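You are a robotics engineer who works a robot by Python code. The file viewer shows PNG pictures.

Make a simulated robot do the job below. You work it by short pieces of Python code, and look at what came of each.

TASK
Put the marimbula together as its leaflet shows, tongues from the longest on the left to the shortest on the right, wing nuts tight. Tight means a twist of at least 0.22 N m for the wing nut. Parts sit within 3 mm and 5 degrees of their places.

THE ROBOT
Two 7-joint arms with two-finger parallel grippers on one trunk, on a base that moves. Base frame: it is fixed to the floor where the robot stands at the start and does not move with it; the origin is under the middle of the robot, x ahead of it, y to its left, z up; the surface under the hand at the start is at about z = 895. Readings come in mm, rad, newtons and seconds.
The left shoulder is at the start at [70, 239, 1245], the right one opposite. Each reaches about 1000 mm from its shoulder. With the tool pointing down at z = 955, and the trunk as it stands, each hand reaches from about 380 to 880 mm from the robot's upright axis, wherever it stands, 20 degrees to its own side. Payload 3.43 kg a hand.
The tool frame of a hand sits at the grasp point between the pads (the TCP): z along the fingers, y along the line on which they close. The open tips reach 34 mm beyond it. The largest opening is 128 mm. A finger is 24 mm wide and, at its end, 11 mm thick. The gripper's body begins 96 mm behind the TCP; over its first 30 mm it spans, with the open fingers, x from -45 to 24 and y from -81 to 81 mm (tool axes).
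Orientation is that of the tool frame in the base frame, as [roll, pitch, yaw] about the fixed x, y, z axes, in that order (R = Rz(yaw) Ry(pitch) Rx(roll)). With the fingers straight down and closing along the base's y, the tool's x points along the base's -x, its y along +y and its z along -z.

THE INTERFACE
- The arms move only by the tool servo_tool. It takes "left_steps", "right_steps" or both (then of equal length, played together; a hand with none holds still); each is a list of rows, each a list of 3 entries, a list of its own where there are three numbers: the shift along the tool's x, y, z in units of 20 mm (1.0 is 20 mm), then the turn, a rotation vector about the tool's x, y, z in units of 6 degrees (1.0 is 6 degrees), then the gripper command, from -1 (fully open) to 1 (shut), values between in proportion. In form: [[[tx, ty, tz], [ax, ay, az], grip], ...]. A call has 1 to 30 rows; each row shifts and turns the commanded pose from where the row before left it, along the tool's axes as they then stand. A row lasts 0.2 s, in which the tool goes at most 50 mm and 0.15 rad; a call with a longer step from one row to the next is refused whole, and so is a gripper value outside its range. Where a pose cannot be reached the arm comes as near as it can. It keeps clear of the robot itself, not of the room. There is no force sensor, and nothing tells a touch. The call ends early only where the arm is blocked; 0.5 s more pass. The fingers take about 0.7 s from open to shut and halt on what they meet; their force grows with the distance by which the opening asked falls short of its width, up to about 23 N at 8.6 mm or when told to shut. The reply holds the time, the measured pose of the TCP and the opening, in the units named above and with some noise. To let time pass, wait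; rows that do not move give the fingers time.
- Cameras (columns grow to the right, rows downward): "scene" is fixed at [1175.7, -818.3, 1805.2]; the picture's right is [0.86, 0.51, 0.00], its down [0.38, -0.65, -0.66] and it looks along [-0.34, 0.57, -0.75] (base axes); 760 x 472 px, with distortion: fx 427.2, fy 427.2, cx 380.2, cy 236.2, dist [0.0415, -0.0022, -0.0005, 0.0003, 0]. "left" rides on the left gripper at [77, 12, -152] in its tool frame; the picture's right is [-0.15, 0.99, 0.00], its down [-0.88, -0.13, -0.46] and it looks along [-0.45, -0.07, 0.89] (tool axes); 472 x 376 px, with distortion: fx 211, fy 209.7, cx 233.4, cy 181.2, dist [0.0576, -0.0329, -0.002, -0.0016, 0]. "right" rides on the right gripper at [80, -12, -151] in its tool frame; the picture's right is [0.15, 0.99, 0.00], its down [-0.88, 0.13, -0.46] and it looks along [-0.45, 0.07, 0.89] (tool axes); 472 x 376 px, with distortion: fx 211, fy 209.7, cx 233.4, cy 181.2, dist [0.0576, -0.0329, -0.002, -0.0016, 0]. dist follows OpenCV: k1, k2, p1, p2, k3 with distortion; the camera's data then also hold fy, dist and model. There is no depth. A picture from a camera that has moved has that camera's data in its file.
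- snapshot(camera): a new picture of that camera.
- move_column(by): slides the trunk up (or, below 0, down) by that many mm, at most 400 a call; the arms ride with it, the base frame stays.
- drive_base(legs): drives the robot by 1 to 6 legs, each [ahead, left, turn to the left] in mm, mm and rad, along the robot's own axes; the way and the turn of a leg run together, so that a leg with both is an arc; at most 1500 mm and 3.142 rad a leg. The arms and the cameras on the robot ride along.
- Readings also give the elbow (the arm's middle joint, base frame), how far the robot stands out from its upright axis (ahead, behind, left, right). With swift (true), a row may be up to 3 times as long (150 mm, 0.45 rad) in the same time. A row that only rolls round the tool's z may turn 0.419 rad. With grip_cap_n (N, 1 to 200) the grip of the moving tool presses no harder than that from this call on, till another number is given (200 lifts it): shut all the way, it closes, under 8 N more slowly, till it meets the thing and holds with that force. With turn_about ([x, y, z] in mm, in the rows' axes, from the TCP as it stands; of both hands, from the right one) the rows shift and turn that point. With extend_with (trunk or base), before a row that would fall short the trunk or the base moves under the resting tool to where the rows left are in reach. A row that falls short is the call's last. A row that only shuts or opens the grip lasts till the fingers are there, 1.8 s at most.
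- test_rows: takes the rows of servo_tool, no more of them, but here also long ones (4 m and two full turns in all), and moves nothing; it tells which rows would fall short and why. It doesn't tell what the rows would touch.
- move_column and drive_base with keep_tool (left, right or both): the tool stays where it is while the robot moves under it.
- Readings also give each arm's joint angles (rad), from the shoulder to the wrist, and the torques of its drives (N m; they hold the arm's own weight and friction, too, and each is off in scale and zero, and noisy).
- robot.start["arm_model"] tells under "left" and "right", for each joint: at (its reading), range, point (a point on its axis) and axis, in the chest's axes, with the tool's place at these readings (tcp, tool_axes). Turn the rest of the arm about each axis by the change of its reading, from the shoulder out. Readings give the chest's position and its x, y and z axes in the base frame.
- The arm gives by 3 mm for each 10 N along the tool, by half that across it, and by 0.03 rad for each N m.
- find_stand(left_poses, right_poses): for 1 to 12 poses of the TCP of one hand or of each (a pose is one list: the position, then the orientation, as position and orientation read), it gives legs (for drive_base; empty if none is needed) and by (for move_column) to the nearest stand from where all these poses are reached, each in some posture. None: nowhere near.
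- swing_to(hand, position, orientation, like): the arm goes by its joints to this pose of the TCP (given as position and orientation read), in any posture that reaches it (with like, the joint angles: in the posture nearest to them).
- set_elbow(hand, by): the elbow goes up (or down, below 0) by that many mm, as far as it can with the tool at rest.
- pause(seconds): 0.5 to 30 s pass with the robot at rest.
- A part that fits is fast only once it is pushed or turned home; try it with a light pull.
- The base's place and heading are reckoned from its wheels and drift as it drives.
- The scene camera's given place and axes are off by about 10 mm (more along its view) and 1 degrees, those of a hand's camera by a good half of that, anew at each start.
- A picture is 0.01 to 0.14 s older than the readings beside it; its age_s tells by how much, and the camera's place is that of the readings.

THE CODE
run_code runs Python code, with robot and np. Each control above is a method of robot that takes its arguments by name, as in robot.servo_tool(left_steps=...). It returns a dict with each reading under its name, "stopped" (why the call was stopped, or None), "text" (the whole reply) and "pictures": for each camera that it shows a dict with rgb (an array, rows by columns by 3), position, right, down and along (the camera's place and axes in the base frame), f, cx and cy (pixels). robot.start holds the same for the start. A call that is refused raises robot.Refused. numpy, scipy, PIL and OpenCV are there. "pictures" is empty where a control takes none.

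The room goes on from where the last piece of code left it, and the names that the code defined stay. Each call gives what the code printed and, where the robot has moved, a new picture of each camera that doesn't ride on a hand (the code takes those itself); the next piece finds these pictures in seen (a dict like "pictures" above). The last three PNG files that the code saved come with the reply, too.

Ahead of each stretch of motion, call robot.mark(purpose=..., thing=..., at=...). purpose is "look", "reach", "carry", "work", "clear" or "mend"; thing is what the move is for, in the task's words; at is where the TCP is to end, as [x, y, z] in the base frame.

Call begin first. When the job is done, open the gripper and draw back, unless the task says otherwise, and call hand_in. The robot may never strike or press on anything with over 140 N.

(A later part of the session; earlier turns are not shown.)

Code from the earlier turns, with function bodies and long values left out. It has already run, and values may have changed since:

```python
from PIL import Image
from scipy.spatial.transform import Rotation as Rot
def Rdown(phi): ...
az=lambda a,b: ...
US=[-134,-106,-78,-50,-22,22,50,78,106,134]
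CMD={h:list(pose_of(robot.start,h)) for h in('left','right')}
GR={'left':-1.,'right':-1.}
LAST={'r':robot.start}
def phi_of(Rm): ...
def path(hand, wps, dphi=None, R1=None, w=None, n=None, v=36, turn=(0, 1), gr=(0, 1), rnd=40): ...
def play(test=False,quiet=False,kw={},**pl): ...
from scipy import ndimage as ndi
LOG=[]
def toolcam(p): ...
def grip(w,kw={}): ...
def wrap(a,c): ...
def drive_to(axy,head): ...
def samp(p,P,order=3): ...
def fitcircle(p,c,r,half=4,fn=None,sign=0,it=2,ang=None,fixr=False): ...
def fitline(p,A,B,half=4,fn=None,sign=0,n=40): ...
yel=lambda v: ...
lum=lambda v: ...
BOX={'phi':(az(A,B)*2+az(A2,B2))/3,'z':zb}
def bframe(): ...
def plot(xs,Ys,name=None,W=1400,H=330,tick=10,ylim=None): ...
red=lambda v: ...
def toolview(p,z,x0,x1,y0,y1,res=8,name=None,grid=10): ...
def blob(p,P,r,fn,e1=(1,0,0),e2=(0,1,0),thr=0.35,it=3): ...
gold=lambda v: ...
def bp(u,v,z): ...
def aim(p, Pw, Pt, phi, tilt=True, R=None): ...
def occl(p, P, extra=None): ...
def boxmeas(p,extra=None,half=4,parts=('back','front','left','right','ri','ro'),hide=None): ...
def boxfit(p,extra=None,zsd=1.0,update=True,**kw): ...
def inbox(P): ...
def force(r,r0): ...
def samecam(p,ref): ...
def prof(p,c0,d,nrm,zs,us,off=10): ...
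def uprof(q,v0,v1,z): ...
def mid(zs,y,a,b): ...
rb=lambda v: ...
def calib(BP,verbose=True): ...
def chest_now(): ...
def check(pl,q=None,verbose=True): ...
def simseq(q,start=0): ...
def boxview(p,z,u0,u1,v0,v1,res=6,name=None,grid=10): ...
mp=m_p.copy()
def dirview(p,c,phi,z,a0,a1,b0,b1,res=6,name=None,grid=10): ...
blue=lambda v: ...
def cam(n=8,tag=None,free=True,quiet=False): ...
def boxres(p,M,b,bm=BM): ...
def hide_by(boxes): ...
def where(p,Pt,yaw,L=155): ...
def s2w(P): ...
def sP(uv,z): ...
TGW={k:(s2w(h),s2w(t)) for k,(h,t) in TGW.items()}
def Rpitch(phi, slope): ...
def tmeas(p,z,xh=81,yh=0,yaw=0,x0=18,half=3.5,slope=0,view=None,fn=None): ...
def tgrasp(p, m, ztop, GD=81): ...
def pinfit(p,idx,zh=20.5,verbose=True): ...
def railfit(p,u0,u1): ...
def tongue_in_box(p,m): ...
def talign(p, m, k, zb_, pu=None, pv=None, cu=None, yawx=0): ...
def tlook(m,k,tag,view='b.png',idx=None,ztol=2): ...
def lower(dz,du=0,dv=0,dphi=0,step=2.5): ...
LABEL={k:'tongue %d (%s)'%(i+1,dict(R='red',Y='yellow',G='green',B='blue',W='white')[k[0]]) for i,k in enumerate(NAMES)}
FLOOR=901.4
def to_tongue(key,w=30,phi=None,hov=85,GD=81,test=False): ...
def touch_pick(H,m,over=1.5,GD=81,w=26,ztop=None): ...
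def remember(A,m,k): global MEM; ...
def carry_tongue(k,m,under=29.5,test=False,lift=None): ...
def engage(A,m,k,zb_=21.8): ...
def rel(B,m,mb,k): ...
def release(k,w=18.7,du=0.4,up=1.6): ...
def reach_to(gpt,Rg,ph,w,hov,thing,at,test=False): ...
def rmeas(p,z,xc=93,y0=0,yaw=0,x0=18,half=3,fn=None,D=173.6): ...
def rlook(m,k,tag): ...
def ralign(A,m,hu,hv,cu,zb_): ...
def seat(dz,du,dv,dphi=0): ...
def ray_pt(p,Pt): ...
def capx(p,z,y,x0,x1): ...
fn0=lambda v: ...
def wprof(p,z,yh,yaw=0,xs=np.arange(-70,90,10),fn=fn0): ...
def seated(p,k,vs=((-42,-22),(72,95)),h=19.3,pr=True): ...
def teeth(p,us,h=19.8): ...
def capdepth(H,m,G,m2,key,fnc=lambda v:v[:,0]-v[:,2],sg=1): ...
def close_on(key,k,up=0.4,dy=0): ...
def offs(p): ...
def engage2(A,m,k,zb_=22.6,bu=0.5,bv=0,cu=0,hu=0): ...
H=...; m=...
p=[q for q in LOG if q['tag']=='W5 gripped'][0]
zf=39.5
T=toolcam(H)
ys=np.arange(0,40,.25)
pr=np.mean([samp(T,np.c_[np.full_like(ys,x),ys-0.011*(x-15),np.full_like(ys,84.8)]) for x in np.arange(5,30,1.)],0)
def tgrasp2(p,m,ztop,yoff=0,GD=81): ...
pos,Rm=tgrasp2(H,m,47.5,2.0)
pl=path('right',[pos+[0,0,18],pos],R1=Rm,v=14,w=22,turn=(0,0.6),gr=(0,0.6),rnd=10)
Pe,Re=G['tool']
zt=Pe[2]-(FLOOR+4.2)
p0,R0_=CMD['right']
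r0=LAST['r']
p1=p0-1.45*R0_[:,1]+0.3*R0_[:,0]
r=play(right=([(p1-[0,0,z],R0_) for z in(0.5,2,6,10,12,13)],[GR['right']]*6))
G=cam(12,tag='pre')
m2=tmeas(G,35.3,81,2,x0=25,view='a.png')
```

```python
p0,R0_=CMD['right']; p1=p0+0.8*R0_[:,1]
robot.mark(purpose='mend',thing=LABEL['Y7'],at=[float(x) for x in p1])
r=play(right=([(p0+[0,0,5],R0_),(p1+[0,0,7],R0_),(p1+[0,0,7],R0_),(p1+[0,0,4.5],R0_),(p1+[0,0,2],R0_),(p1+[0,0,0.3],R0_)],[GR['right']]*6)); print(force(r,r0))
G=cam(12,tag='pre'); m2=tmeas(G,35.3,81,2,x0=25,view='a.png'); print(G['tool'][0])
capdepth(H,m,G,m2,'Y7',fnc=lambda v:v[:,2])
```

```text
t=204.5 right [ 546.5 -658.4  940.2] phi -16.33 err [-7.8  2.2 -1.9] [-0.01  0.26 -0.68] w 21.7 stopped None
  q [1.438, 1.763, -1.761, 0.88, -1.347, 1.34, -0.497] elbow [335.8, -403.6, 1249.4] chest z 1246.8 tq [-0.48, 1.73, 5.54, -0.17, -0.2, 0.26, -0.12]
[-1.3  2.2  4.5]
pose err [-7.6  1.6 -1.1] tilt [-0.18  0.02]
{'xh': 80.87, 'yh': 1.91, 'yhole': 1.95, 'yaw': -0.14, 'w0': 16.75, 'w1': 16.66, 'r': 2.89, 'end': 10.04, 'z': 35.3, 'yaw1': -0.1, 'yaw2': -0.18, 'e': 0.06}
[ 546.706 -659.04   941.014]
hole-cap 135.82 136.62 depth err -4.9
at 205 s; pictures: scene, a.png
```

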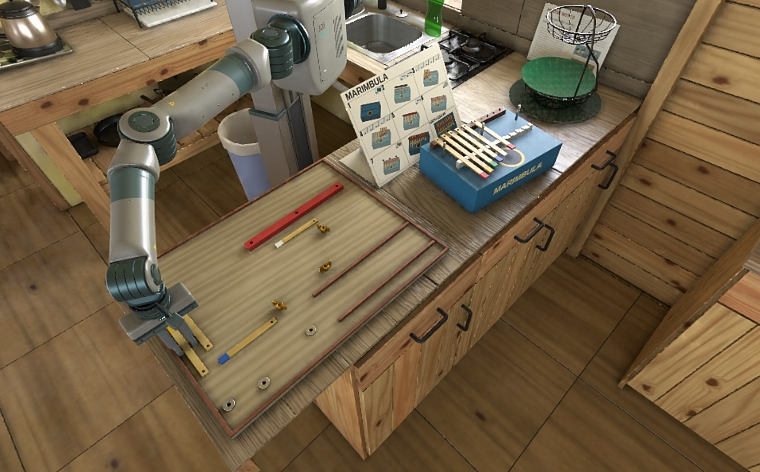

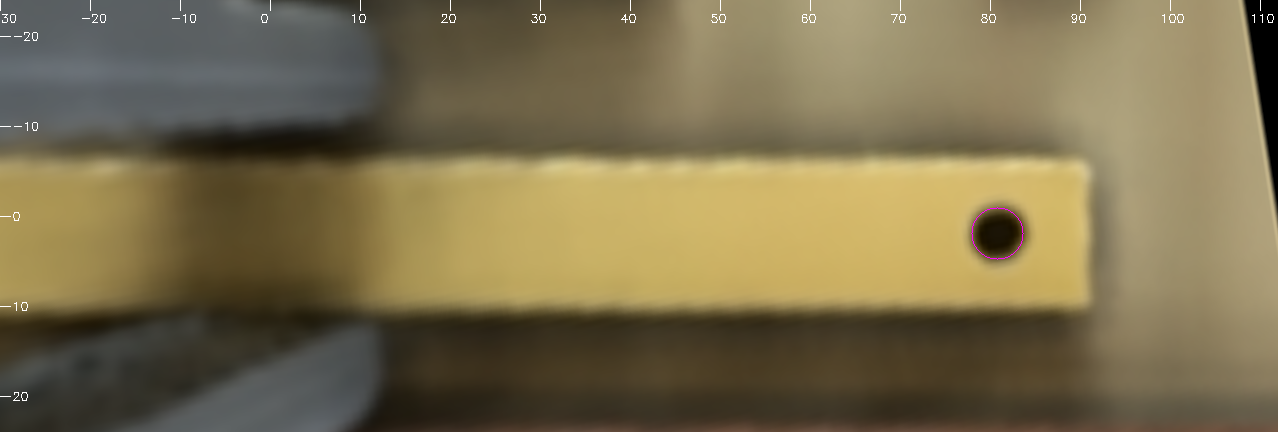

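```python
k=6
Gg,m=close_on('Y7',k,up=0.6,dy=0)
if 14.3<Gg['w']<15.8 and abs(m['yh'])<2.5:
    res=carry_tongue(k,m)
    if res:
        A,m=res; a,d,dp=offs(A); print('offs',d.round(2),dp)
        for j in range(3,6): seated(A,j)
        teeth(A,[106,134])
        boxview(A,BOX['z']+19.5,US[k]-70,US[k]+70,0,85,8,'c.png')
```

```text
t=205.3 right [ 546.6 -658.4  940.3] phi -16.33 err [-7.7  2.2 -2.4] [ 0.02  0.37 -0.68] w 15.0 stopped None
  q [1.438, 1.761, -1.759, 0.878, -1.347, 1.342, -0.497] elbow [335.8, -403.6, 1249.4] chest z 1246.8 tq [-0.57, 0.72, 6.64, 0.08, 0.15, 0.21, 0.08]
pose err [-7.5  1.6 -1.7] tilt [-0.17  0.11]
{'xh': 80.85, 'yh': 0.18, 'yhole': 0.16, 'yaw': 0.05, 'w0': 16.86, 'w1': 16.61, 'r': 2.76, 'end': 10.08, 'z': 35.3, 'yaw1': 0.15, 'yaw2': -0.05, 'e': 0.05}
rows 35 end q [ 1.56  0.18 -1.41  1.21 -1.64  1.72 -1.57] margin J6 0.20 max step 0.15 elbow z 1244.0 1264.0
turn 172
t=214.1 right [ 923.8  327.2 1052.9] phi 155.39 err [-0.8  0.  -1.8] [ 0.11  0.33 -0.69] w 15.0 stopped None
  q [1.567, 0.202, -1.428, 1.244, -1.614, 1.7, -1.546] elbow [759.4, 30.6, 1248.3] chest z 1245.5 tq [31.27, -1.08, 8.81, 2.01, -0.2, 0.13, -0.07]
pose err [-1.4 -0.4 -1.6] tilt [0.19 0.39]
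{'xh': 81.06, 'yh': 0.31, 'yhole': 0.27, 'yaw': -0.01, 'w0': 16.58, 'w1': 16.51, 'r': 2.97, 'end': 10.04, 'z': 35.3, 'yaw1': 0.02, 'yaw2': -0.04, 'e': 0.06}
box [990.18 242.23 983.74  65.37] {'back': (33, -0.01, 0.09), 'left': (19, -0.01, 0.07), 'right': (29, 0.02, 0.08)}
pins [[1.65, -55.32, 2.95], [2.01, -55.5, 3.02], [2.14, -55.45, 2.99]]
hole [ 49.17 -57.47  34.67] at comb [49.34 57.53 33.8 ]
  rel: hole du -1.63 dv -2.02, comb du -1.16, underside 30.7 / 29.8 above box
offs [-0.65 -0.76 -1.34] -0.565921684274798
tongue 3 edges [[-8.65, 9.61], [-8.99, 8.9]] centres [ 0.48 -0.05] cam u 35
tongue 4 edges [[-7.16, 10.35], [-7.37, 10.07]] centres [1.6  1.35] cam u 35
tongue 5 edges [[-6.99, 9.27], [-9.03, 9.6]] centres [1.14 0.29] cam u 35
106 rise at 9.9 fall at 6.8
134 rise at 10.2 fall at 5.1
at 214 s; pictures: scene, b.png, c.png
```

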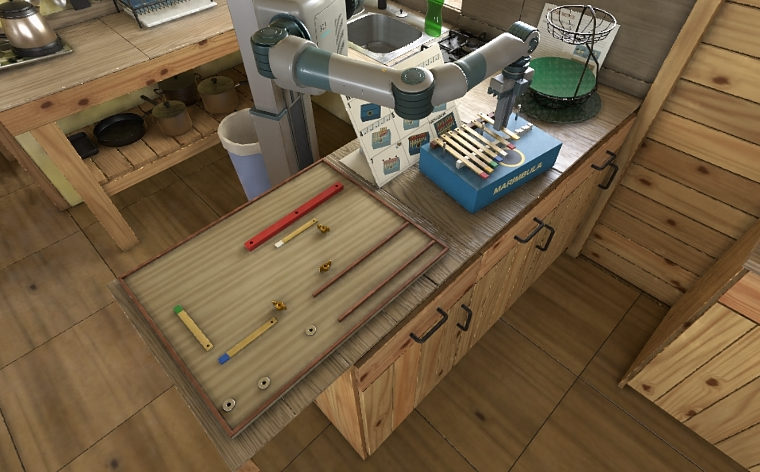

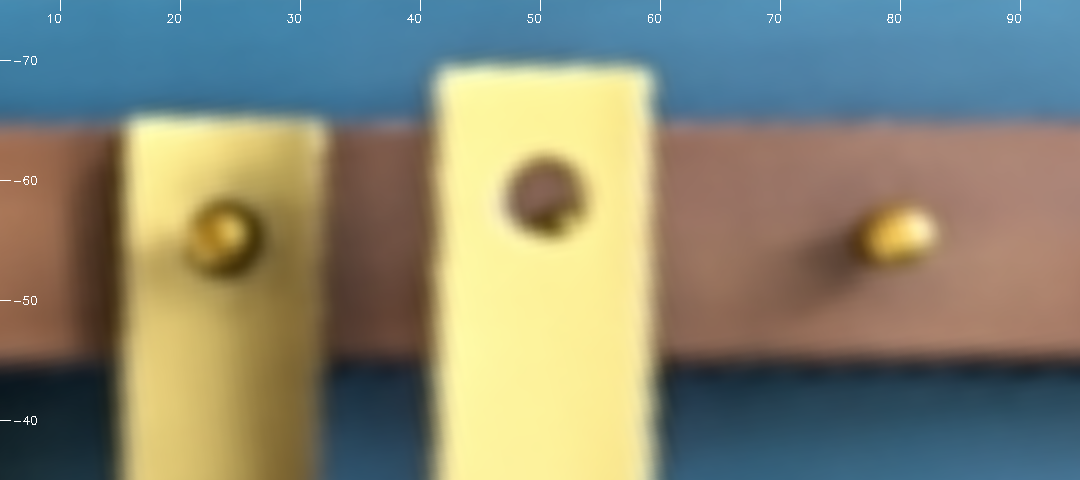

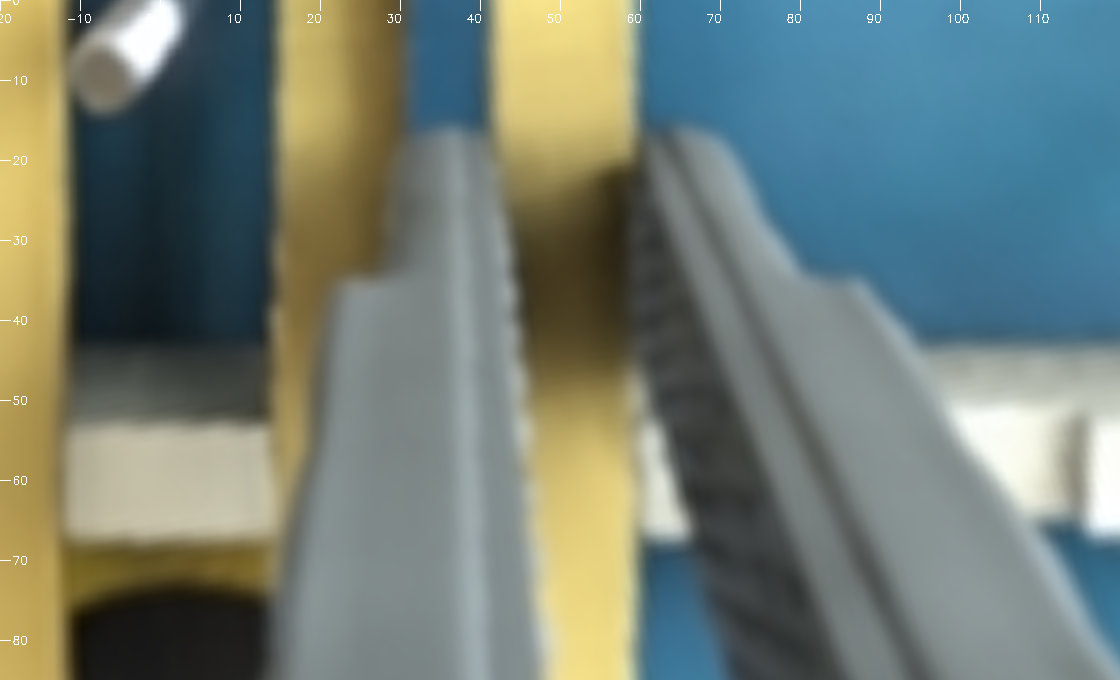

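```python
PINU=1.05; PINV=-55.35; COMBU=0.5
B,Hh,E=engage2(A,m,k,zb_=22.8,bu=-0.2,bv=-0.4,cu=0.2)
seated(B,5,vs=((-42,-22),(-5,12)));
```

```text
corr u,v,z [ 1.31  1.72 -7.87] -0.26
t=215.9 right [ 927.6  328.8 1044.6] phi 155.39 err [ 0.9  1.1 -2.2] [ 0.11  0.33 -0.43] w 15.0 stopped None
  q [1.557, 0.199, -1.435, 1.232, -1.623, 1.689, -1.557] elbow [759.9, 31.6, 1246.3] chest z 1245.4 tq [31.05, -1.04, 8.29, 2.19, -0.06, 0.22, 0.06]
F [0.8 0.4 0.3]
pose err [ 0.5 -0.1 -2.2] tilt [0.18 0.31]
{'xh': 80.91, 'yh': 0.31, 'yhole': 0.35, 'yaw': -0.03, 'w0': 16.56, 'w1': 16.55, 'r': 3.05, 'end': 10.19, 'z': 35.3, 'yaw1': -0.03, 'yaw2': -0.04, 'e': 0.05}
box [991.47 242.04 983.72  65.41] {'back': (29, -0.01, 0.05), 'left': (13, 0.01, 0.11), 'right': (28, -0.01, 0.11)}
pins [[1.66, -55.37, 2.91], [2.05, -55.48, 2.93], [2.08, -55.46, 3.12]]
hole [ 51.29 -55.11  26.09] at comb [51.44 59.89 25.38]
  rel: hole du 0.24 dv 0.24, comb du 0.94, underside 22.1 / 21.4 above box
hole [ 51.29 -55.26  26.09] at comb [51.44 59.74 25.38]
offs [ 0.11 -0.27 -1.94] -0.34
tongue 5 edges [[-7.17, 9.68], [-7.48, 9.4]] centres [1.25 0.96] cam u 37
at 216 s; pictures: scene, b.png, c.png
```

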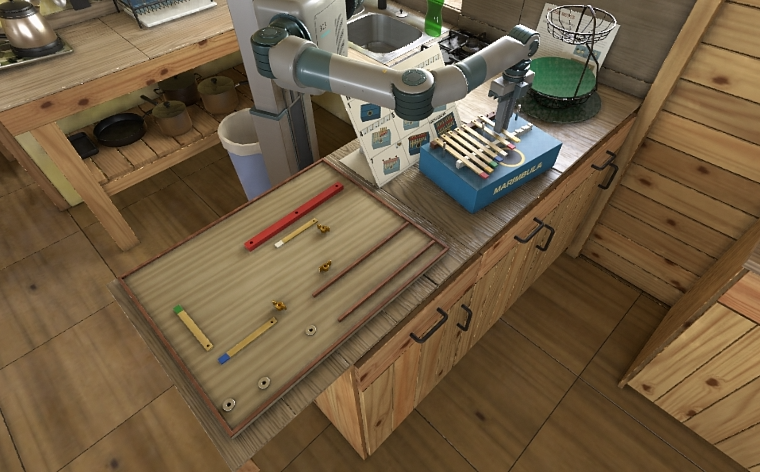

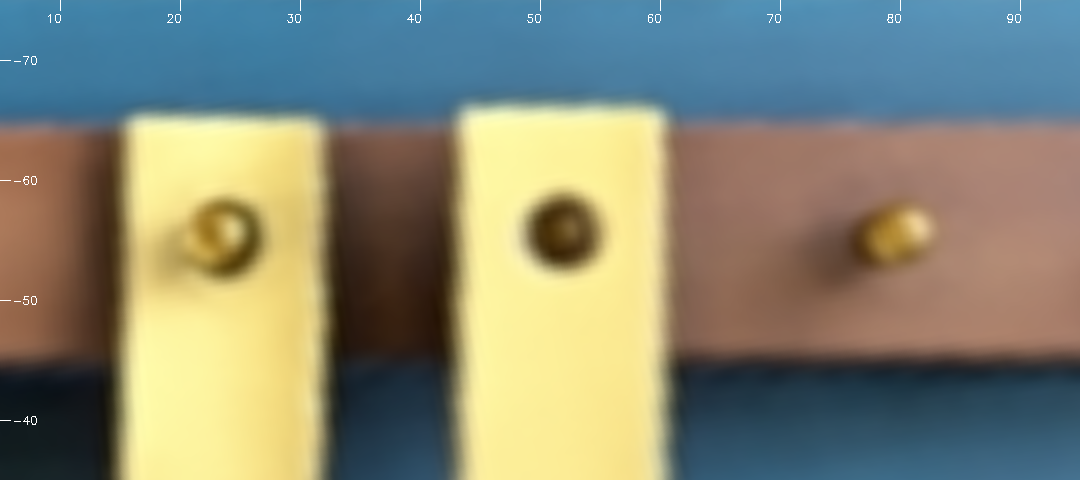

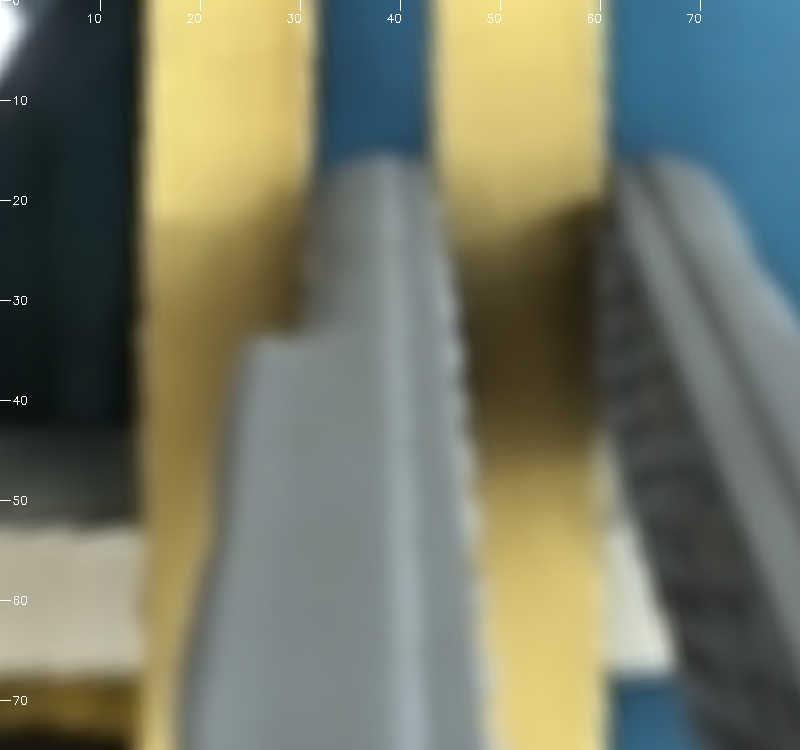

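```python
seat(6.8,-0.45,0.0)
B2,m3=tlook(m,k,'Y7 seated'); a,d,dp=offs(B2); print(d.round(2),dp)
boxview(B2,BOX['z']+19.5,US[k]-50,US[k]+30,0,75,10,'c.png');
```

```text
t=217.5 right [ 927.1  325.8 1038.4] phi 155.39 err [ 0.6 -1.5 -1.6] [ 0.11  0.33 -0.43] w 15.0 stopped None
  q [1.55, 0.201, -1.438, 1.23, -1.628, 1.682, -1.559] elbow [760.6, 31.8, 1238.8] chest z 1245.4 tq [30.92, -1.4, 7.98, 1.83, -0.19, 0.09, -0.05]
F [-1.2 -0.7  0.8]
pose err [ 0.5 -1.6 -1.7] tilt [0.19 0.35]
{'xh': 79.9, 'yh': 0.31, 'yhole': -0.06, 'yaw': -0.04, 'w0': 16.56, 'w1': 16.58, 'r': 2.48, 'end': 11.2, 'z': 35.3, 'yaw1': -0.05, 'yaw2': -0.03, 'e': 0.06}
box [990.65 241.16 983.21  65.43] {'back': (26, 0.0, 0.07), 'left': (12, -0.02, 0.17), 'right': (29, -0.01, 0.11)}
pins [[1.47, -54.9, 2.9], [1.93, -54.74, 2.92], [1.84, -54.62, 3.07]]
hole [ 50.72 -53.14  20.4 ] at comb [50.82 61.86 19.6 ]
  rel: hole du -0.33 dv 2.21, comb du 0.32, underside 16.4 / 15.6 above box
[-0.05  0.7  -0.89] -0.3655040761040169
at 217 s; pictures: scene, b.png, c.png
```

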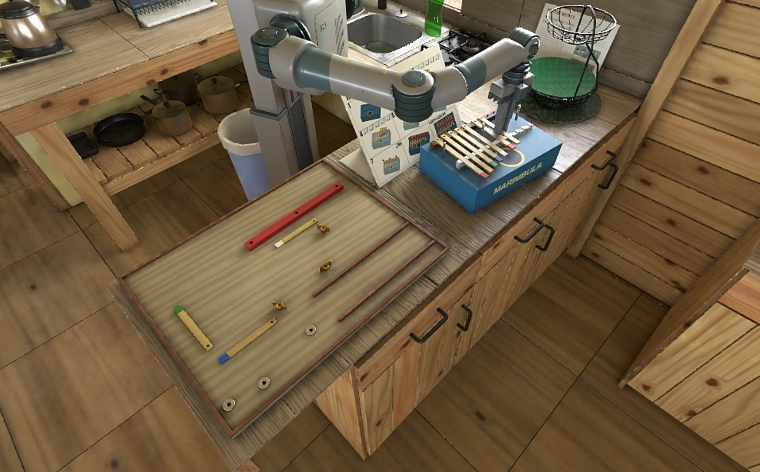

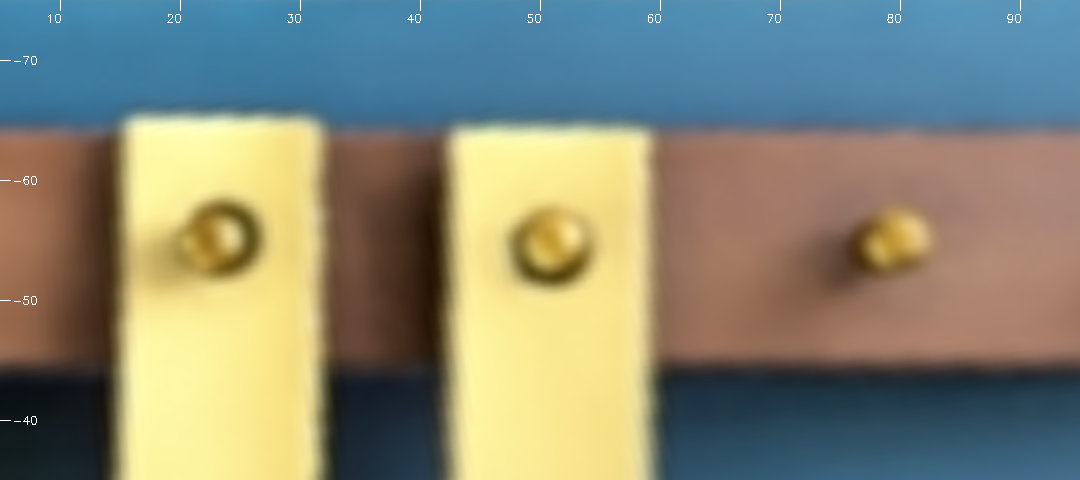

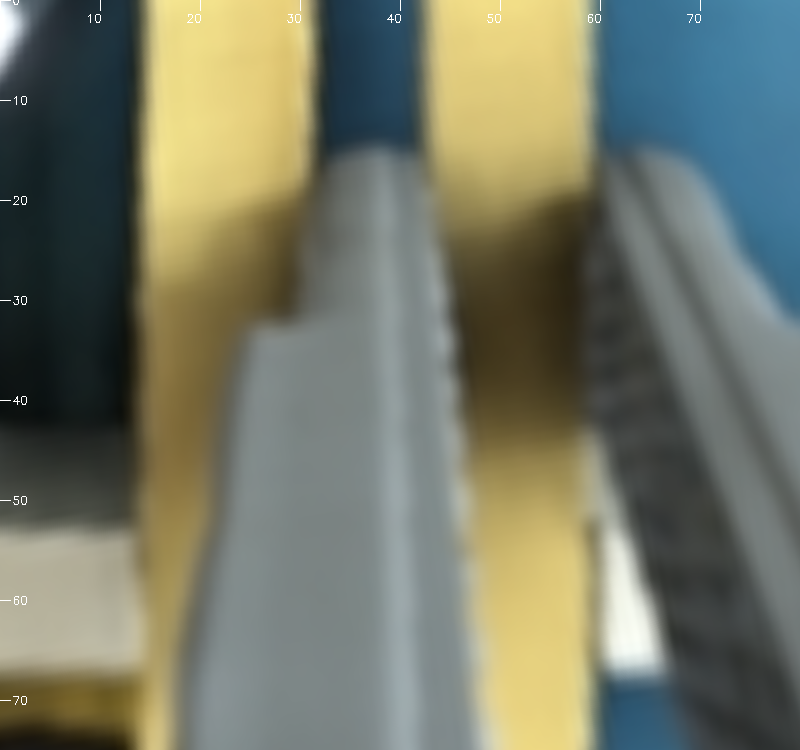

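```python
B3=release(k,w=18.3,du=0.25,up=-0.3)
for j in range(4,7): seated(B3,j)
pinfit(B3,[7,8,9]); teeth(B3,[106,134])
def to_tongue(key,w=30,phi=None,hov=85,GD=81,test=False,bias=(2,0,2)):
    h,t=TGW[key]; h=h.copy(); t=t.copy()
    if h[2]<910: h[2]=t[2]=FLOOR+4.2
    dr=(t-h)/np.linalg.norm(t-h); gpt=h+GD*dr; ph=wrap(az(t,h),-10) if phi is None else phi; sl=np.degrees(np.arcsin(-dr[2]))
    Rg=Rpitch(ph,sl); p0,R0_=CMD['right']; ub=inbox(p0)[0]
    robot.mark(purpose='reach',thing=LABEL[key],at=[float(x) for x in gpt+[0,0,35]])
    pl=path('right',[np.r_[p0[:2],1100],bp(min(-215,ub-60),20,1092),gpt-Rg[:,2]*hov+bias],dphi=ph-phi_of(R0_),w=w,turn=(0.09,1),gr=(0.15,0.8),rnd=45)
    n=len(pl[0]); fix=Rot.from_matrix(Rg@pl[0][-1][1].T).as_rotvec()
    pl=([(P,Rot.from_rotvec(fix*np.clip((i-3)/(n-4),0,1)).as_matrix()@R_) for i,(P,R_) in enumerate(pl[0])],pl[1])
    tr,mg=check(pl)
    if test or mg<0.08: print('not moved'); return None
    r=play(right=pl); H=cam(10,tag=key+' hover'); Pe,Re=H['tool']; ht=Re.T@(h-Pe)
    m=tmeas(H,ht[2],ht[0],ht[1],x0=-10,view='a.png',half=4.5); return H,m
ok=all(abs(x)<2.2 for x in seated(B3,6,vs=((-42,-22),(-5,12)),pr=False).mean(1))
if ok:
    res=to_tongue('G8',bias=(7,-3,2))
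    if res:
        H,m=res
        Image.fromarray(np.clip(H['rgb'],0,255).astype('uint8')).resize((944,752),Image.LANCZOS).save('b.png')
```

```text
t=219.3 right [ 927.1  327.4 1052.9] phi 155.39 err [ 0.5 -0.1 -0.8] [ 0.    0.38 -0.43] w 18.3 stopped None
  q [1.569, 0.195, -1.431, 1.222, -1.616, 1.7, -1.56] elbow [758.9, 32.4, 1249.7] chest z 1245.4 tq [32.0, -1.94, 8.63, 1.23, 0.04, 0.2, -0.03]
pose err [ 0.4 -0.6 -1.1] tilt [0.05 0.43]
box [990.12 240.72 983.68  65.42] {'back': (30, -0.01, 0.06), 'left': (18, -0.01, 0.1), 'right': (30, 0.01, 0.09)}
tongue 4 edges [[-7.96, 9.55], [-7.68, 9.54]] centres [0.79 0.93] cam u 39
tongue 5 edges [[-7.96, 9.03], [-8.29, 7.86]] centres [ 0.54 -0.21] cam u 39
tongue 6 edges [[-6.39, 10.23], [nan, 9.96]] centres [1.92  nan] cam u 39
pins [[1.79, -55.17, 2.92], [2.16, -55.4, 2.92], [2.36, -55.76, 3.06]]
106 rise at 10.2 fall at 5.1
134 rise at 10.3 fall at 6.1
rows 32 end q [ 1.46  1.94 -1.58  1.19 -1.49  1.49 -0.36] margin J6 0.22 max step 0.14 elbow z 1244.0 1269.0
t=227.4 right [ 509.4 -610.8  990.3] phi -15.58 err [-7.8  4.7 -2.3] [ 0.22  0.24 -0.37] w 30.2 stopped None
  q [1.447, 1.962, -1.592, 1.236, -1.478, 1.463, -0.33] elbow [250.5, -392.5, 1261.5] chest z 1246.7 tq [-4.28, 1.73, 8.41, 0.3, -0.24, 0.09, 0.04]
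pose err [-8.5  4.2 -2.3] tilt [0.22 0.22]
{'xh': 83.77, 'yh': 0.72, 'yhole': 0.89, 'yaw': -0.57, 'w0': 16.77, 'w1': 16.68, 'r': 2.77, 'end': 10.12, 'z': 84.32, 'yaw1': -0.54, 'yaw2': -0.59, 'e': 0.08}
at 227 s; pictures: scene, c.png, a.png, b.png
```

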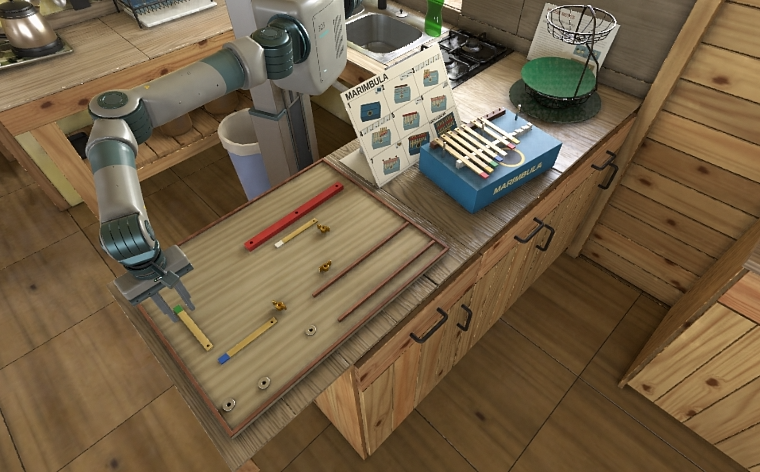

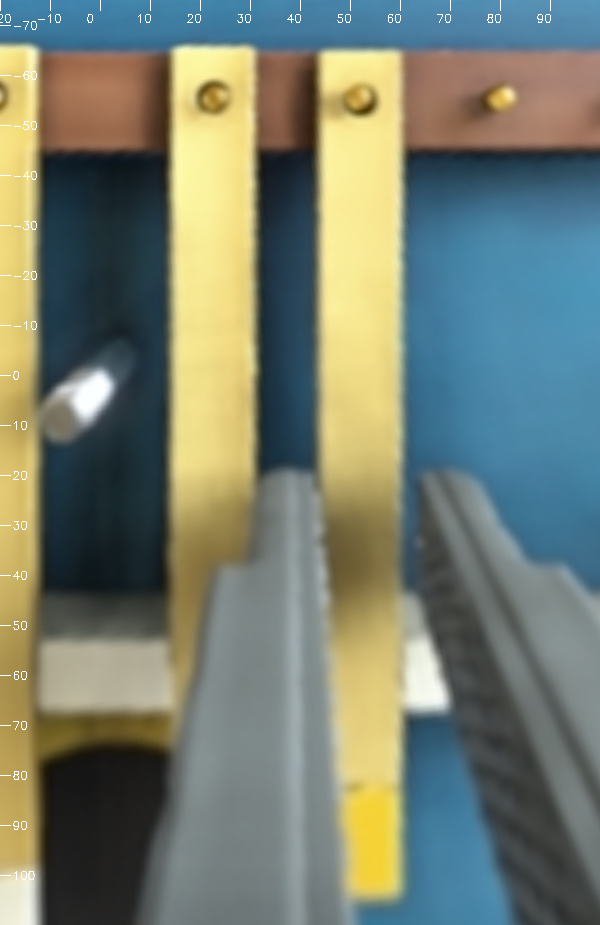

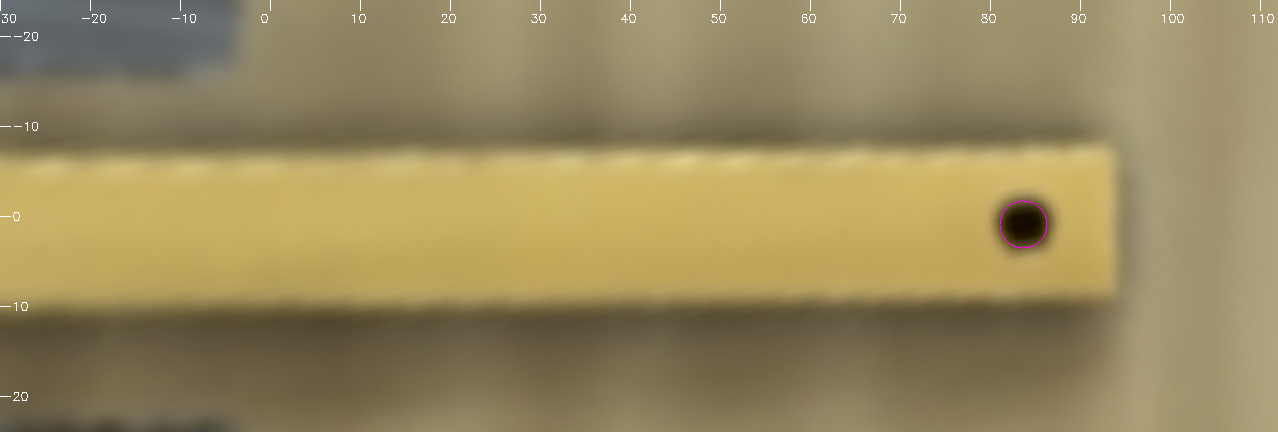

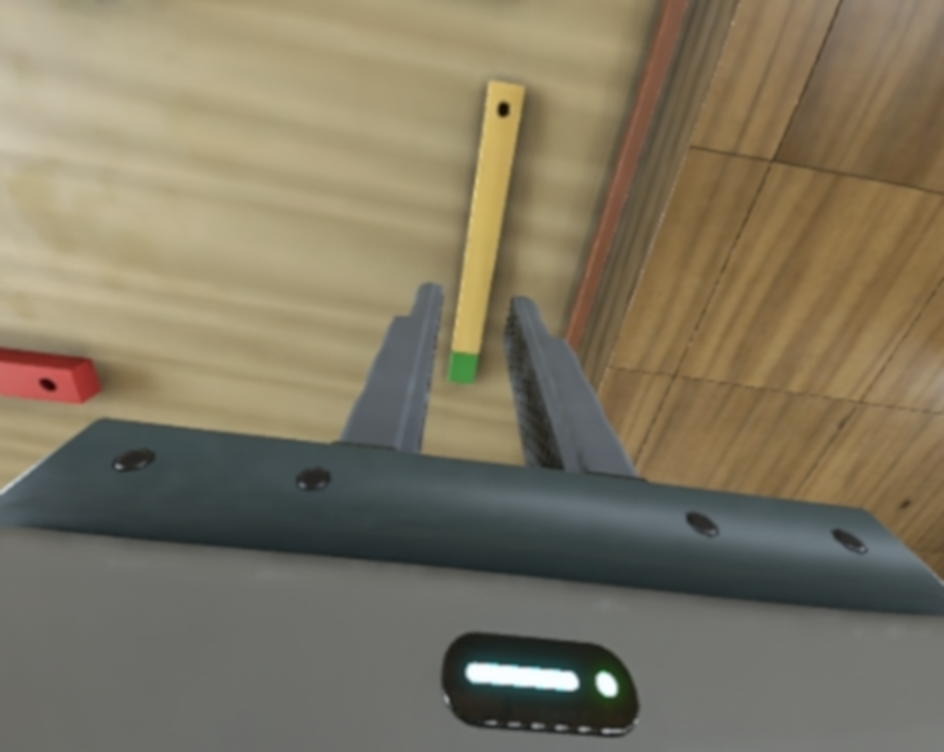

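```python
LCAP={'W5':154.6,'R6':145.62,'Y7':136.62,'G8':127.62,'B9':118.62,'W10':109.62}
FNC={'G8':lambda v:v[:,0],'B9':lambda v:v[:,0]-v[:,2],'W10':lambda v:v[:,0]-v[:,2]}
def depth(p,mm,key):
    L=LCAP[key]; T=toolcam(p); xs=np.arange(mm['xh']-L-7,mm['xh']-L+7,.2); ys=mm['yh']+np.tan(np.radians(mm['yaw']))*(xs-mm['xh'])
    v=np.mean([samp(T,np.c_[xs,ys+d,np.full_like(xs,mm['z'])]) for d in(0,2,4)],0); g=np.gradient(ndi.gaussian_filter1d(FNC[key](v),4)); i=np.nanargmax(g); w=np.clip(g-0.5*g[i],0,None); x=np.nansum(w*xs)/np.nansum(w)
    z=mp[2]+(mm['z']-mp[2])*L/(mm['xh']-x); print('hole-cap %.2f -> tongue top at %.2f'%(mm['xh']-x,z)); return z
depth(H,m,'G8')
G,m2,F,dz=touch_pick(H,m,over=-0.8); zt=depth(G,m2,'G8')
```

```text
hole-cap 127.62 -> tongue top at 84.33
t=229.1 right [ 511.4 -613.6  941.7] phi -15.30 err [-7.8  4.  -2.7] [ 0.25  0.35 -0.65] w 26.1 stopped None
  q [1.496, 1.929, -1.754, 1.194, -1.452, 1.351, -0.358] elbow [262.0, -396.7, 1249.4] chest z 1247.0 tq [-3.22, 0.98, 8.23, 0.01, -0.07, 0.14, -0.02]
pose err [-8.3  2.1 -2.4] tilt [0.2  0.35]
F [-1.2  0.9  1. ] held back -0.2 tcp z 941.9
{'xh': 79.6, 'yh': -1.66, 'yhole': -1.71, 'yaw': -0.03, 'w0': 16.57, 'w1': 16.47, 'r': 2.79, 'end': 9.89, 'z': 35.3, 'yaw1': 0.01, 'yaw2': -0.07, 'e': 0.05}
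hole-cap 126.90 -> tongue top at 36.33
at 229 s; pictures: scene, a.png
```

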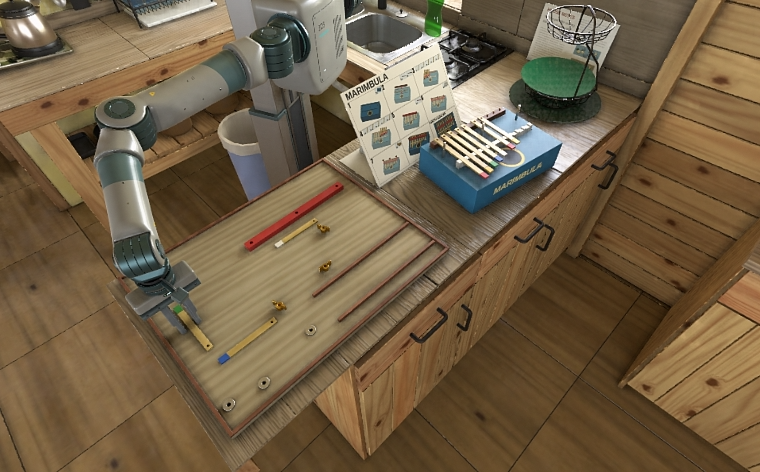

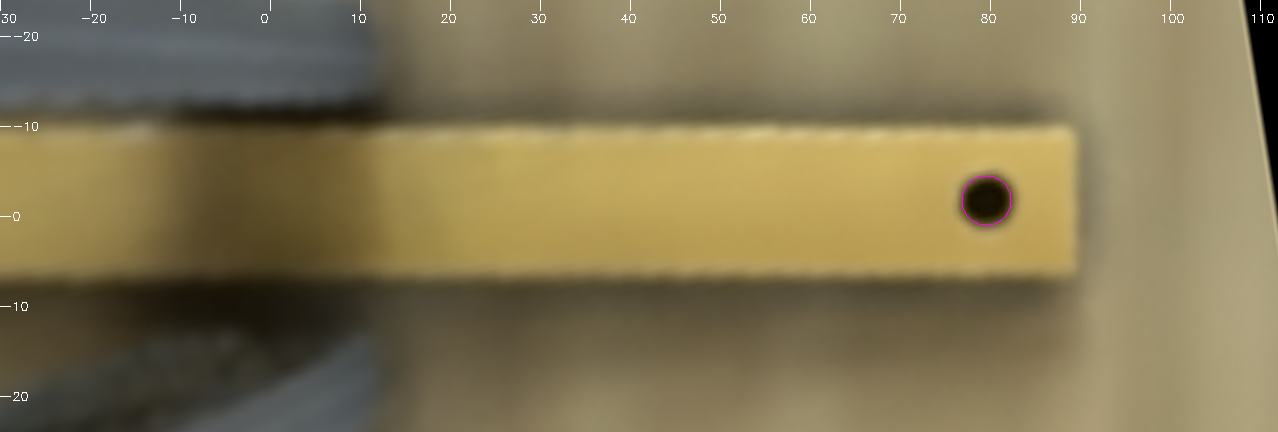

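```python
k=7
Gg,m=close_on('G8',k,up=0.4,dy=-1.0)
try: zt=depth(Gg,m,'G8')
except Exception as e: zt=36.5
if not 35.5<zt<37.6: zt=36.5
m=tmeas(Gg,zt,m['xh'],m['yh'])
print(Gg['w'])
PINU=1.25; COMBU=0.75
MEM['P']=MEM['P']+1.2*MEM['eu']+1.2*bframe()[1]; MEM['phi']-=0.15
if 14.0<Gg['w']<15.8 and abs(m['yh'])<2.5:
    res=carry_tongue(k,m)
    if res:
        A,m=res; a,d,dp=offs(A); print('offs',d.round(2),dp)
        for j in range(4,7): seated(A,j)
        seated(A,6,vs=((-42,-22),(-5,12)))
        teeth(A,[134])
        boxview(A,BOX['z']+19.5,US[k]-70,US[k]+70,0,85,8,'c.png')
```

```text
t=229.7 right [ 511.6 -614.1  943. ] phi -15.30 err [-7.9  2.5 -1.8] [ 0.39  0.43 -0.65] w 14.8 stopped None
  q [1.494, 1.93, -1.751, 1.199, -1.452, 1.354, -0.354] elbow [260.8, -395.6, 1249.2] chest z 1247.0 tq [-3.61, 0.41, 7.83, -0.06, -0.04, 0.09, 0.07]
pose err [-7.6  2.7 -1.9] tilt [0.31 0.36]
{'xh': 79.5, 'yh': -0.14, 'yhole': -0.19, 'yaw': -0.08, 'w0': 16.72, 'w1': 16.51, 'r': 2.75, 'end': 9.97, 'z': 35.3, 'yaw1': 0.01, 'yaw2': -0.16, 'e': 0.06}
hole-cap 127.14 -> tongue top at 36.00
{'xh': 79.55, 'yh': -0.09, 'yhole': -0.14, 'yaw': -0.08, 'w0': 16.78, 'w1': 16.58, 'r': 2.76, 'end': 10.01, 'z': 36.0, 'yaw1': 0.01, 'yaw2': -0.16, 'e': 0.06}
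14.8
rows 35 end q [ 1.56  0.1  -1.41  1.08 -1.65  1.71 -1.62] margin J6 0.20 max step 0.14 elbow z 1248.0 1267.0
turn 170
t=238.6 right [ 938.4  353.7 1055.5] phi 155.21 err [1.8 0.  0.1] [-0.14  0.32 -0.58] w 14.8 stopped None
  q [1.59, 0.113, -1.454, 1.093, -1.606, 1.684, -1.6] elbow [758.2, 68.6, 1255.8] chest z 1245.9 tq [31.5, -0.6, 8.7, 2.18, -0.11, 0.07, 0.03]
pose err [ 1.9 -0.1  0. ] tilt [-0.13  0.32]
{'xh': 79.52, 'yh': 0.22, 'yhole': 0.48, 'yaw': -0.04, 'w0': 16.52, 'w1': 16.53, 'r': 3.04, 'end': 10.22, 'z': 36.0, 'yaw1': -0.05, 'yaw2': -0.04, 'e': 0.05}
box [989.62 240.43 984.13  65.47] {'back': (25, 0.02, 0.06), 'left': (6, -0.06, 0.04), 'right': (23, -0.0, 0.08), 'ri': (6, 0.05, 0.06), 'ro': (4, -0.19, 0.17)}
pins [[1.85, -55.55, 2.99], [2.09, -55.58, 2.97]]
hole [ 82.06 -53.08  35.6 ] at comb [81.69 61.92 35.12]
  rel: hole du 2.81 dv 2.27, comb du 2.94, underside 31.6 / 31.1 above box
offs [ 2.83  2.18 -0.13] -0.5836310777389713
tongue 4 edges [[-8.3, 10.0], [-8.18, 9.86]] centres [0.85 0.84] cam u 69
tongue 5 edges [[-8.13, 9.34], [-8.38, 9.04]] centres [0.61 0.33] cam u 69
tongue 6 edges [[-6.65, 9.93], [-6.74, 6.2]] centres [ 1.64 -0.27] cam u 69
tongue 6 edges [[-6.65, 9.93], [-6.59, 9.8]] centres [1.64 1.6 ] cam u 69
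134 rise at 10.2 fall at 5.2
at 239 s; pictures: scene, b.png, c.png
```

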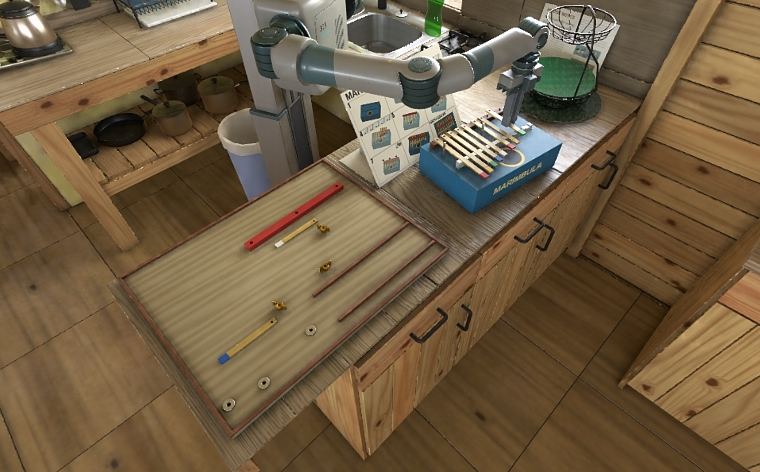

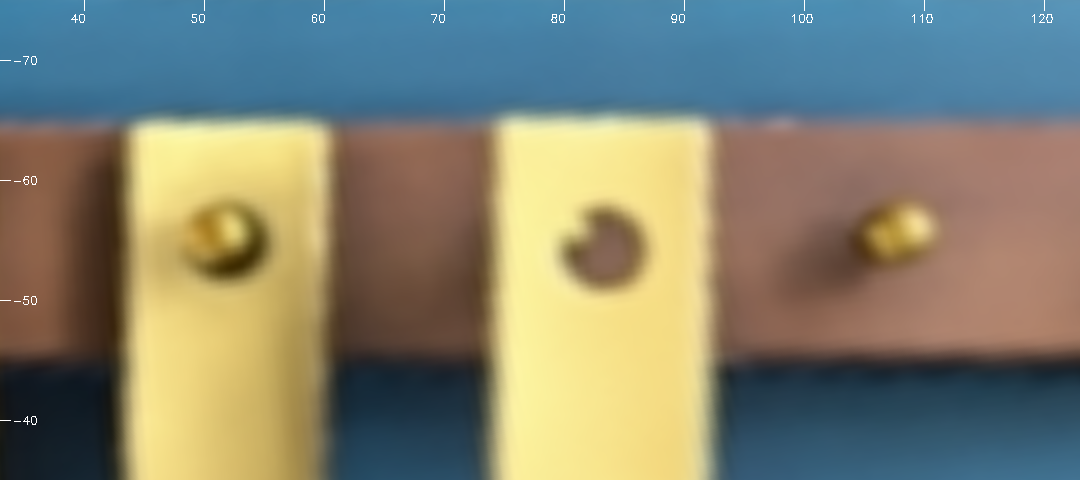

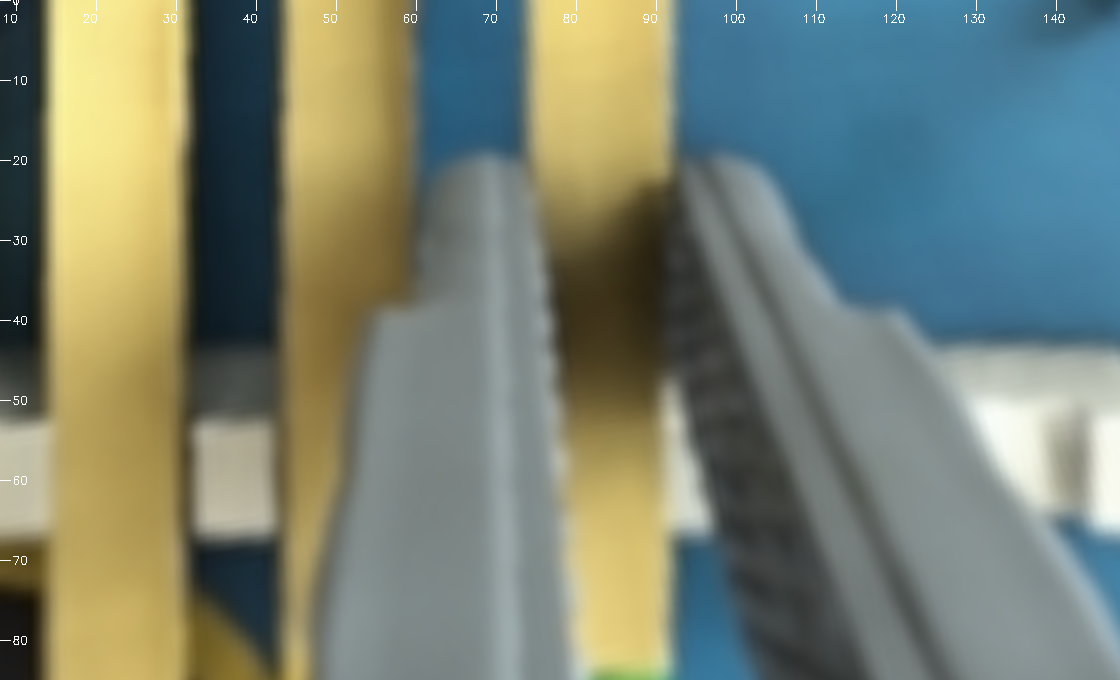

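```python
PINV=-55.5; PINU=1.3; COMBU=0.75
B,Hh,E=engage2(A,m,k,zb_=23.8,bu=0.9,bv=0.8,cu=0.45,hu=0.2)
seated(B,6,vs=((-42,-22),(-5,12)));
```

```text
corr u,v,z [-1.61 -1.62 -7.8 ] 0.03
t=240.1 right [ 937.   353.3 1046.5] phi 155.21 err [ 2.5  0.4 -1.1] [-0.14  0.32 -0.62] w 14.8 stopped None
  q [1.578, 0.122, -1.459, 1.115, -1.611, 1.676, -1.59] elbow [756.8, 64.2, 1250.2] chest z 1245.0 tq [31.02, -0.92, 8.67, 2.17, -0.06, 0.2, -0.01]
F [ 0.3 -0.3  0.6]
pose err [ 1.9  0.2 -0.6] tilt [-0.09  0.32]
{'xh': 79.63, 'yh': 0.23, 'yhole': 0.36, 'yaw': -0.05, 'w0': 16.54, 'w1': 16.55, 'r': 3.13, 'end': 10.11, 'z': 36.0, 'yaw1': -0.05, 'yaw2': -0.04, 'e': 0.05}
box [990.62 241.05 984.02  65.45] {'back': (26, -0.0, 0.07), 'right': (23, 0.01, 0.06), 'ri': (6, 0.02, 0.14)}
pins [[1.65, -55.48, 2.94], [2.07, -55.5, 2.93]]
hole [ 79.81 -55.64  27.28] at comb [79.46 59.35 26.77]
  rel: hole du 0.51 dv -0.14, comb du 0.71, underside 23.3 / 22.8 above box
hole [ 79.81 -55.53  27.28] at comb [79.46 59.47 26.77]
offs [ 2.19  1.35 -0.66] -0.61
tongue 6 edges [[-6.94, 9.93], [-6.91, 10.03]] centres [1.49 1.56] cam u 67
at 240 s; pictures: scene, b.png, c.png
```

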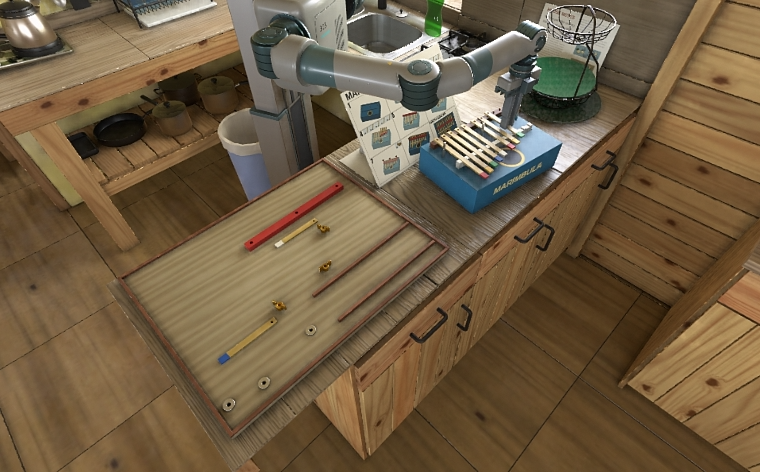

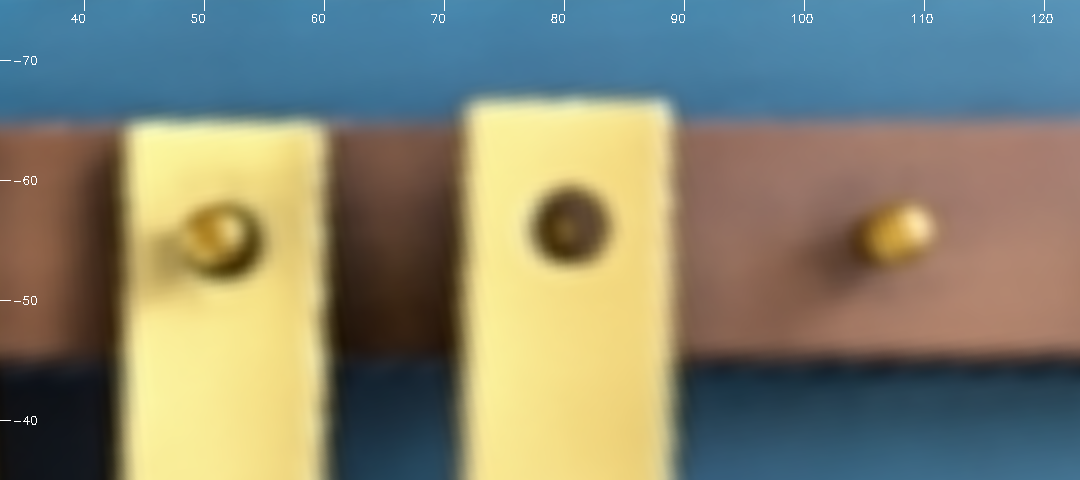

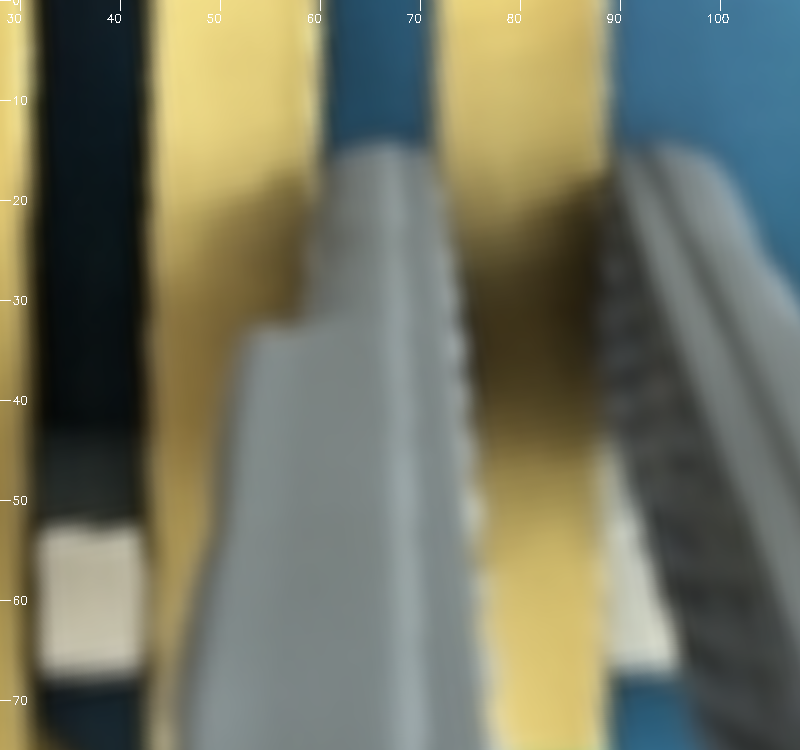

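```python
seat(7.9,-0.25,-0.1)
B2,m3=tlook(m,k,'G8 seated'); a,d,dp=offs(B2); print(d.round(2),dp)
boxview(B2,BOX['z']+19.5,US[k]-50,US[k]+30,0,75,10,'c.png');
```

```text
t=241.4 right [ 936.   352.6 1044.5] phi 155.10 err [ 1.7 -0.1  4.8] [-0.13 -0.07 -0.73] w 14.8 stopped None
  q [1.573, 0.127, -1.463, 1.124, -1.618, 1.669, -1.587] elbow [759.9, 63.6, 1250.9] chest z 1244.6 tq [24.58, -0.94, 5.06, 1.49, 0.13, 0.54, 0.03]
F [ 0.2  0.5 10.2]
pose err [ 0.9 -0.6  3.9] tilt [-0.14 -0.02]
{'xh': 79.61, 'yh': 0.21, 'yhole': -0.01, 'yaw': -0.07, 'w0': 16.5, 'w1': 16.53, 'r': 2.95, 'end': 10.08, 'z': 36.0, 'yaw1': -0.08, 'yaw2': -0.06, 'e': 0.05}
box [989.83 241.48 983.63  65.37] {'back': (25, 0.01, 0.07), 'right': (25, -0.0, 0.05), 'ri': (4, 0.06, 0.05)}
pins [[1.39, -55.65, 2.96], [1.89, -55.42, 2.94]]
hole [ 78.18 -55.29  23.88] at comb [77.92 59.71 24.03]
  rel: hole du -1.12 dv 0.21, comb du -0.83, underside 19.9 / 20.0 above box
[0.86 1.79 4.29] -0.5939989814279727
at 241 s; pictures: scene, b.png, c.png
```

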